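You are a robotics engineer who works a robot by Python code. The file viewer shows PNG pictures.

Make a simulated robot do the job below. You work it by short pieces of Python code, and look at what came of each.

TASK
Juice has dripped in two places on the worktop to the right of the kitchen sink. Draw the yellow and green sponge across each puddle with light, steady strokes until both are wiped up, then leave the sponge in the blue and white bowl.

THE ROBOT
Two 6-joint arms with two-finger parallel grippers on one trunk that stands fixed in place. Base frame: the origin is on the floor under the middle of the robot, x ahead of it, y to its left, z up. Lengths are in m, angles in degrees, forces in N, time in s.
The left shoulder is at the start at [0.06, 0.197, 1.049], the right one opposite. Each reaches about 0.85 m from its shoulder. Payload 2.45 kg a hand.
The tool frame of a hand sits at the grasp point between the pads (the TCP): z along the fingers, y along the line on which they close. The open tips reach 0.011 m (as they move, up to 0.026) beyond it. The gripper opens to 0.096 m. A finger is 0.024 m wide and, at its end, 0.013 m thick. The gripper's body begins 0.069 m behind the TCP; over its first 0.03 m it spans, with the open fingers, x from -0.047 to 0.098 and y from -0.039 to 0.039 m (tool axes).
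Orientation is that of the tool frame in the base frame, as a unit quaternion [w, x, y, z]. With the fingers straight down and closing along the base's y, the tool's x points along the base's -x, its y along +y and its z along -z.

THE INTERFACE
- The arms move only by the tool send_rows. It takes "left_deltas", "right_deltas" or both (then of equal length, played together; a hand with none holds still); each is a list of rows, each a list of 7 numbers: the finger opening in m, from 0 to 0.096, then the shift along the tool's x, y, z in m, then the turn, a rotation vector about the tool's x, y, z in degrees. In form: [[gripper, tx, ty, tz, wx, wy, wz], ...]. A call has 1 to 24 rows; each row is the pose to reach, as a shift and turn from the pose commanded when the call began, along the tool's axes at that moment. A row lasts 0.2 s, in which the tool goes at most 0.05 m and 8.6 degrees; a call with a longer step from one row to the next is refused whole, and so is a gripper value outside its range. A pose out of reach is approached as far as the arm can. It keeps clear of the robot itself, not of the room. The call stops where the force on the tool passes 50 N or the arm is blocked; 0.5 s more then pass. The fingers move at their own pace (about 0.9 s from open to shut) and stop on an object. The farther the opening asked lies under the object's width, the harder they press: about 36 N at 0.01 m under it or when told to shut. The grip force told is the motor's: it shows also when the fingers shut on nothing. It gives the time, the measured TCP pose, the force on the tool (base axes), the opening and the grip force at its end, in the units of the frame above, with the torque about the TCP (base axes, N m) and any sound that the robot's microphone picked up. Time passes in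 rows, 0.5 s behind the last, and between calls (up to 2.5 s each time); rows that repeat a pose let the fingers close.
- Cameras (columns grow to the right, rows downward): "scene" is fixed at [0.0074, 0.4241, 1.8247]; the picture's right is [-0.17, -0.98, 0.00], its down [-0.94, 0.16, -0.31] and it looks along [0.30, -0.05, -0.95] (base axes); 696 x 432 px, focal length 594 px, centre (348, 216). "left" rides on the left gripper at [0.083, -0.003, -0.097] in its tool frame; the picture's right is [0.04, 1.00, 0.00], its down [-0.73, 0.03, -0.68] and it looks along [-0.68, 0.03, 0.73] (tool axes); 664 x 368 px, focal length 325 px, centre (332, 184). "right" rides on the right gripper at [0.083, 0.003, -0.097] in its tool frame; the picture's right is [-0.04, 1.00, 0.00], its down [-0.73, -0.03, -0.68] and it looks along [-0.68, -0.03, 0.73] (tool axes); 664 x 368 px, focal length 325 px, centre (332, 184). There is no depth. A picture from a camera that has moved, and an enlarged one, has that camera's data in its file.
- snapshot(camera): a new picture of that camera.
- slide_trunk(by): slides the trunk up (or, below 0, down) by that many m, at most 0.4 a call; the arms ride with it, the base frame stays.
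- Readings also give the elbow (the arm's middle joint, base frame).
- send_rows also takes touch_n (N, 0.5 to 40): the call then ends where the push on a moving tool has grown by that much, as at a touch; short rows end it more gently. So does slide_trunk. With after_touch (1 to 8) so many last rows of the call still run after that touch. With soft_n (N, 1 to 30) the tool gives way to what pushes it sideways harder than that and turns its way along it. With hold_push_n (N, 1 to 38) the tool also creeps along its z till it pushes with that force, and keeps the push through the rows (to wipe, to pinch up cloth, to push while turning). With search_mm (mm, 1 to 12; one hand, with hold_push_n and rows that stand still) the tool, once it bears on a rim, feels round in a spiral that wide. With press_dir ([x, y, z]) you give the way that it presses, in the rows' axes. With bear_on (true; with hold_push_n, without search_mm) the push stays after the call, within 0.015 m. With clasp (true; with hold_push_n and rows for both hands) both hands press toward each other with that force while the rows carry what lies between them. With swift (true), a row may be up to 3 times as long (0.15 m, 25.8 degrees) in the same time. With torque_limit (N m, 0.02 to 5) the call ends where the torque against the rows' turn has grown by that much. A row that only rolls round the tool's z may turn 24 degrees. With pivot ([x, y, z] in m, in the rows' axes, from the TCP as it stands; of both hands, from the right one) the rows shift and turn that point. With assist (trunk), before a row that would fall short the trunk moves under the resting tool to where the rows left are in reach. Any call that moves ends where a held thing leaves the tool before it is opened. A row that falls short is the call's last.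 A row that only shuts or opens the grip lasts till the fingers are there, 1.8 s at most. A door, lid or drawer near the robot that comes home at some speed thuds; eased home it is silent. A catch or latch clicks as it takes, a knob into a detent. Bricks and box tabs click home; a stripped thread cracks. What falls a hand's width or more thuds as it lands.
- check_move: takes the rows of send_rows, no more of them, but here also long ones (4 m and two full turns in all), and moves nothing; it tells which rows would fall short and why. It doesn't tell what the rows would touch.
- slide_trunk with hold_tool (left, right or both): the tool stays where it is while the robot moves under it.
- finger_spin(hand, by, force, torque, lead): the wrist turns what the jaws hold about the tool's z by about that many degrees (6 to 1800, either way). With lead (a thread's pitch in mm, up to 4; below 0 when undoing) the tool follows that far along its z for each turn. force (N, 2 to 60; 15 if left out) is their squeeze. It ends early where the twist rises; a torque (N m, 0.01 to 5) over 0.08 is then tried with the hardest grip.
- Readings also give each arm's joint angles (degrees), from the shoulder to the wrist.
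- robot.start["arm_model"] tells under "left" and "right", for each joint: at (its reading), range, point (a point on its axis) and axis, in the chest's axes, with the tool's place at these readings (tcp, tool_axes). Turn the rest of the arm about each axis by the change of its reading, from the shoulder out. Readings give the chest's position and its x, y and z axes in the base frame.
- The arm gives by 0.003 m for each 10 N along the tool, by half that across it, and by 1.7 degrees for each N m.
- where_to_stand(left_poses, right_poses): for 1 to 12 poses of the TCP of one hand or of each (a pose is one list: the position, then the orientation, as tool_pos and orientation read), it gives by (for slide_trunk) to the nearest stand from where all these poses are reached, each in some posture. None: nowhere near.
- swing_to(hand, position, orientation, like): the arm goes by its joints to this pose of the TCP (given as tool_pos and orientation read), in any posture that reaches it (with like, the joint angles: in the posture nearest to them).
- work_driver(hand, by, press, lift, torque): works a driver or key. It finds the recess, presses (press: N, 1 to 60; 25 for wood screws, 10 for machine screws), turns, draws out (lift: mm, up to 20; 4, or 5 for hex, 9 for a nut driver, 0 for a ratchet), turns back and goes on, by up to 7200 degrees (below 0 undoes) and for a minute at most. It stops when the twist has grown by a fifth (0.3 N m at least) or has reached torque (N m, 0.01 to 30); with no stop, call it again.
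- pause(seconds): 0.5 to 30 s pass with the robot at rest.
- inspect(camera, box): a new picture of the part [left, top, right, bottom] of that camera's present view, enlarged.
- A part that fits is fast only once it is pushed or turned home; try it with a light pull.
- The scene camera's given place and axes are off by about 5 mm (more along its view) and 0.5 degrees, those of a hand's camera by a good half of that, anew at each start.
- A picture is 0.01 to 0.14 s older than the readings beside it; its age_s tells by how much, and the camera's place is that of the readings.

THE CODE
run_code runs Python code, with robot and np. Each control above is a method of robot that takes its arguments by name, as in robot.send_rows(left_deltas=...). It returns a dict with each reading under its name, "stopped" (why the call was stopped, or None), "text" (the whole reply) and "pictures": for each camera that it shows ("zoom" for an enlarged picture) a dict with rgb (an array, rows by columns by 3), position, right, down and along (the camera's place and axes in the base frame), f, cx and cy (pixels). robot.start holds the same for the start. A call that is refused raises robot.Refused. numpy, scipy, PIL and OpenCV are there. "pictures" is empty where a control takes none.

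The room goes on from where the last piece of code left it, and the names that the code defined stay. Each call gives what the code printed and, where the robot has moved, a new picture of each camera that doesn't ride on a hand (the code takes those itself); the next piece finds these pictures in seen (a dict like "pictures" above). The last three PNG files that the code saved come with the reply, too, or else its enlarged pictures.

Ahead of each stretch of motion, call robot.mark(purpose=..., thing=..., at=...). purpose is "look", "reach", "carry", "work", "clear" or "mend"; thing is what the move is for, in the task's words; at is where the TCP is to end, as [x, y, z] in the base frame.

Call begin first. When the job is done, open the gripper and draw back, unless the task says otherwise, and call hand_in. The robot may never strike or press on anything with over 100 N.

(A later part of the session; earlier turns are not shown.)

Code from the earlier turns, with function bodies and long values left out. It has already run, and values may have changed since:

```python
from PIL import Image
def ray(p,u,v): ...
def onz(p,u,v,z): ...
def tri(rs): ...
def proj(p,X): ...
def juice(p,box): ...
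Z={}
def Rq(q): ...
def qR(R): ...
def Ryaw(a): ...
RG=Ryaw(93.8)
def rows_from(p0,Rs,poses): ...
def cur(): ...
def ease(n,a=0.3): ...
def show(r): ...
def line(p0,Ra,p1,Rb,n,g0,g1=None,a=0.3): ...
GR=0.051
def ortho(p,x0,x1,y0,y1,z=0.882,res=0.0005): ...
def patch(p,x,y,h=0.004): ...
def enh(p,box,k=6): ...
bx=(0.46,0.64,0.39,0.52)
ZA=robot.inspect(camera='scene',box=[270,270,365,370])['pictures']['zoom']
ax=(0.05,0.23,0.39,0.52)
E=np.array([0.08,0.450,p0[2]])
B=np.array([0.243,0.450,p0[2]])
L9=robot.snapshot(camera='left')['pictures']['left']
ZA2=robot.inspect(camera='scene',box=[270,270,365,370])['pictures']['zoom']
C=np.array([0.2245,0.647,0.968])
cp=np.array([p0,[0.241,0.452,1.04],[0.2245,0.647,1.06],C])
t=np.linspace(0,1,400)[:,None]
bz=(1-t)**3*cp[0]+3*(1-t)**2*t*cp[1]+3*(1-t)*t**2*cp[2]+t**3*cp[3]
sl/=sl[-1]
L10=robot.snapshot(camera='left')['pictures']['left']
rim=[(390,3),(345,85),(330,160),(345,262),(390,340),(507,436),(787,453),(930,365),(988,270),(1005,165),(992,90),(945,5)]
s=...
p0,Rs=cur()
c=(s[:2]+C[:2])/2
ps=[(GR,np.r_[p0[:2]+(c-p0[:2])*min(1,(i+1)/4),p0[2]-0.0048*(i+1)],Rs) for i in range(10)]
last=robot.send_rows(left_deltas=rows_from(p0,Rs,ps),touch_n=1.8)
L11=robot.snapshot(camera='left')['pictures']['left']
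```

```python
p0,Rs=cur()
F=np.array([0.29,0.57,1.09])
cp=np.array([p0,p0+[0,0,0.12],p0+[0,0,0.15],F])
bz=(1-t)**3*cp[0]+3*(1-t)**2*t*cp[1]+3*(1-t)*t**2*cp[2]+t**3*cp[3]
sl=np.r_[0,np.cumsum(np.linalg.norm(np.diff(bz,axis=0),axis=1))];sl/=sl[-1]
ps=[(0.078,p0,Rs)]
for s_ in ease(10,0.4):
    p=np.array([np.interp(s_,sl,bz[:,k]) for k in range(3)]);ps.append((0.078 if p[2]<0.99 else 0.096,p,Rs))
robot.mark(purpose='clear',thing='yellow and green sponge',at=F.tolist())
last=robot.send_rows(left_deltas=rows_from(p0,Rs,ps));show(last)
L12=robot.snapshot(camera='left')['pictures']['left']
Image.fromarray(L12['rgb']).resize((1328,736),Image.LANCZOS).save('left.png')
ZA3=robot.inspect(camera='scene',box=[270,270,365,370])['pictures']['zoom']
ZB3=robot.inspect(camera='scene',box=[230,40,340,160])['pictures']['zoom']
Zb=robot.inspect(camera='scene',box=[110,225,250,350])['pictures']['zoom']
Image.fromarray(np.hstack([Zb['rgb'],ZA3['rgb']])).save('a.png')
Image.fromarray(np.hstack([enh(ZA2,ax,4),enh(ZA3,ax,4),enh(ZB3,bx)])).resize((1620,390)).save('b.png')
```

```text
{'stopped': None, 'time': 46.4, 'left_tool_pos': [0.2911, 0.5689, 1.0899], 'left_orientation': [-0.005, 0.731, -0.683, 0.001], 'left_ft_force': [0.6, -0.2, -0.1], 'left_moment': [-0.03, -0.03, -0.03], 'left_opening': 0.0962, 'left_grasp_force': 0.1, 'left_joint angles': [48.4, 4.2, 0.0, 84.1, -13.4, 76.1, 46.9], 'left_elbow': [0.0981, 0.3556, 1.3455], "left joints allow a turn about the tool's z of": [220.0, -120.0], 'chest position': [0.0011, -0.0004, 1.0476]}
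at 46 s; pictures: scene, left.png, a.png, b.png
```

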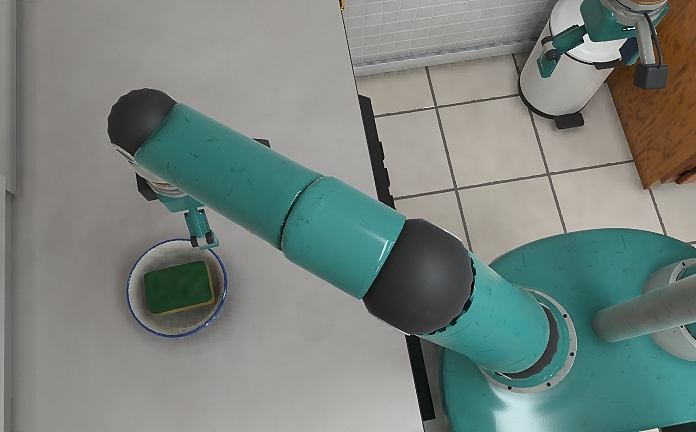

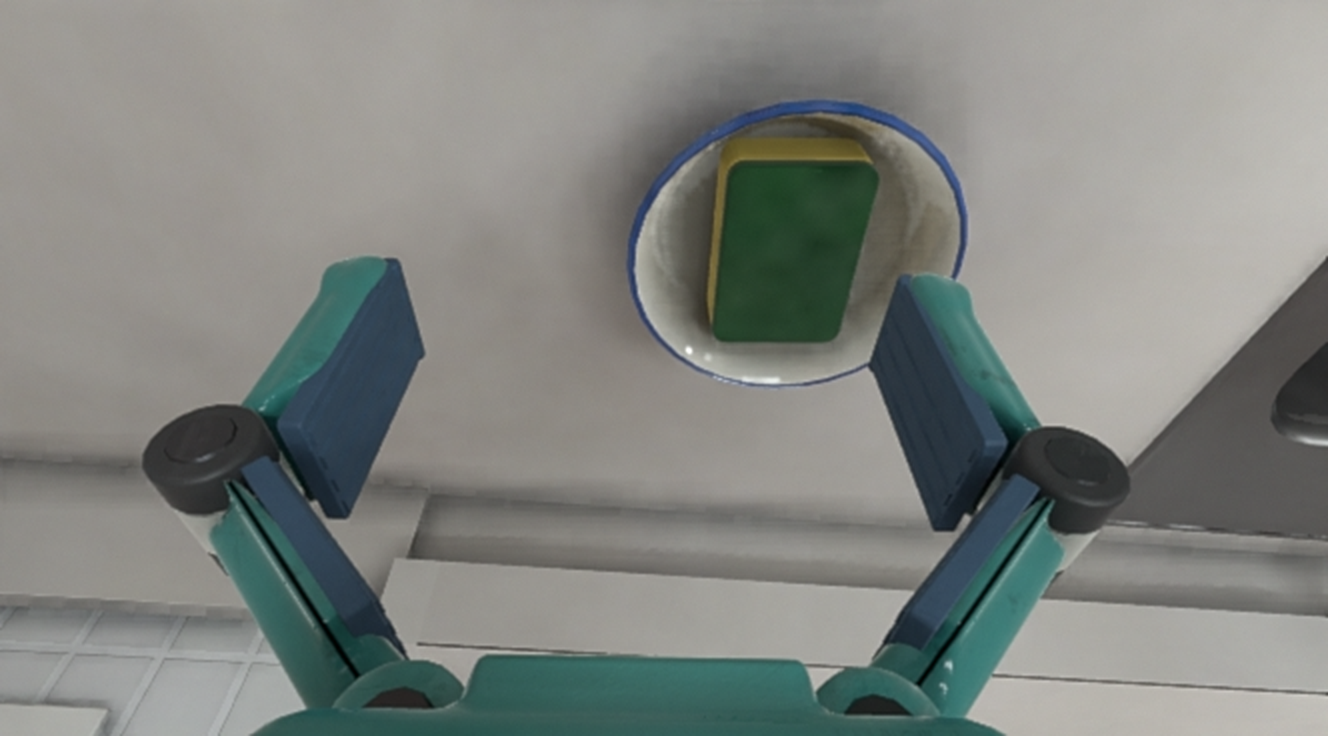

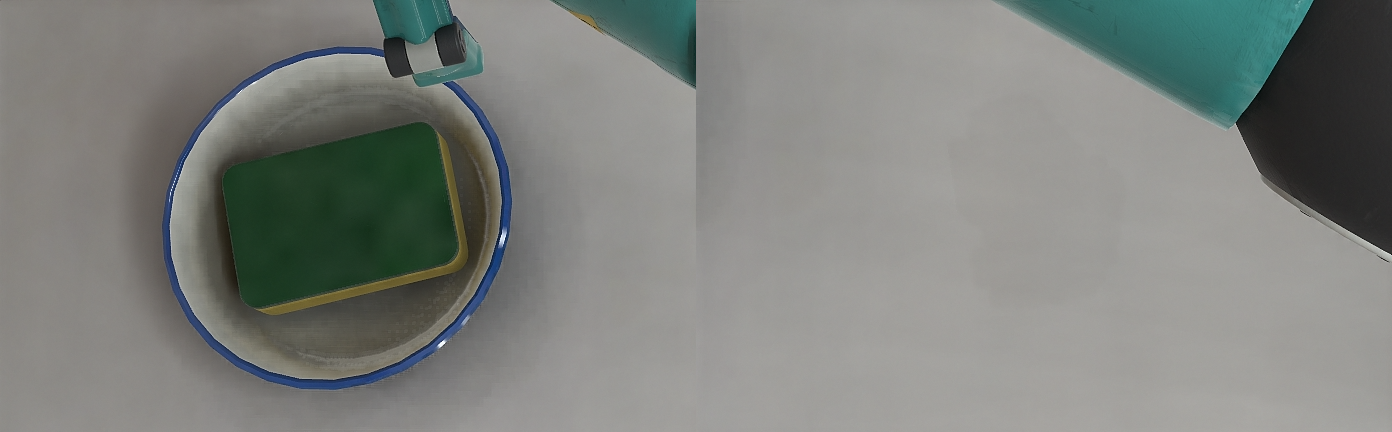

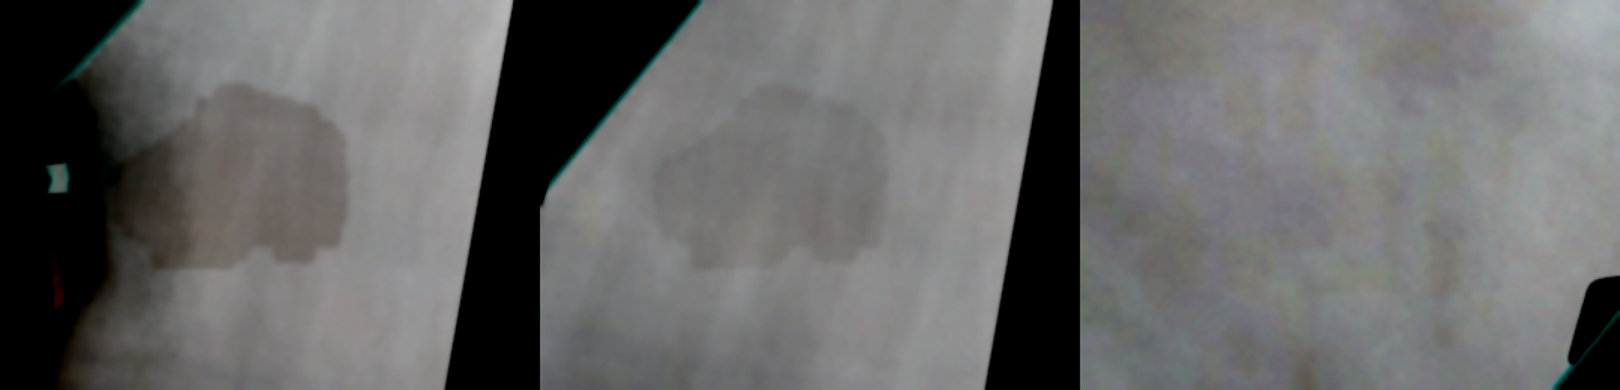

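Request:
hand_in()

```text
Handed in.
```

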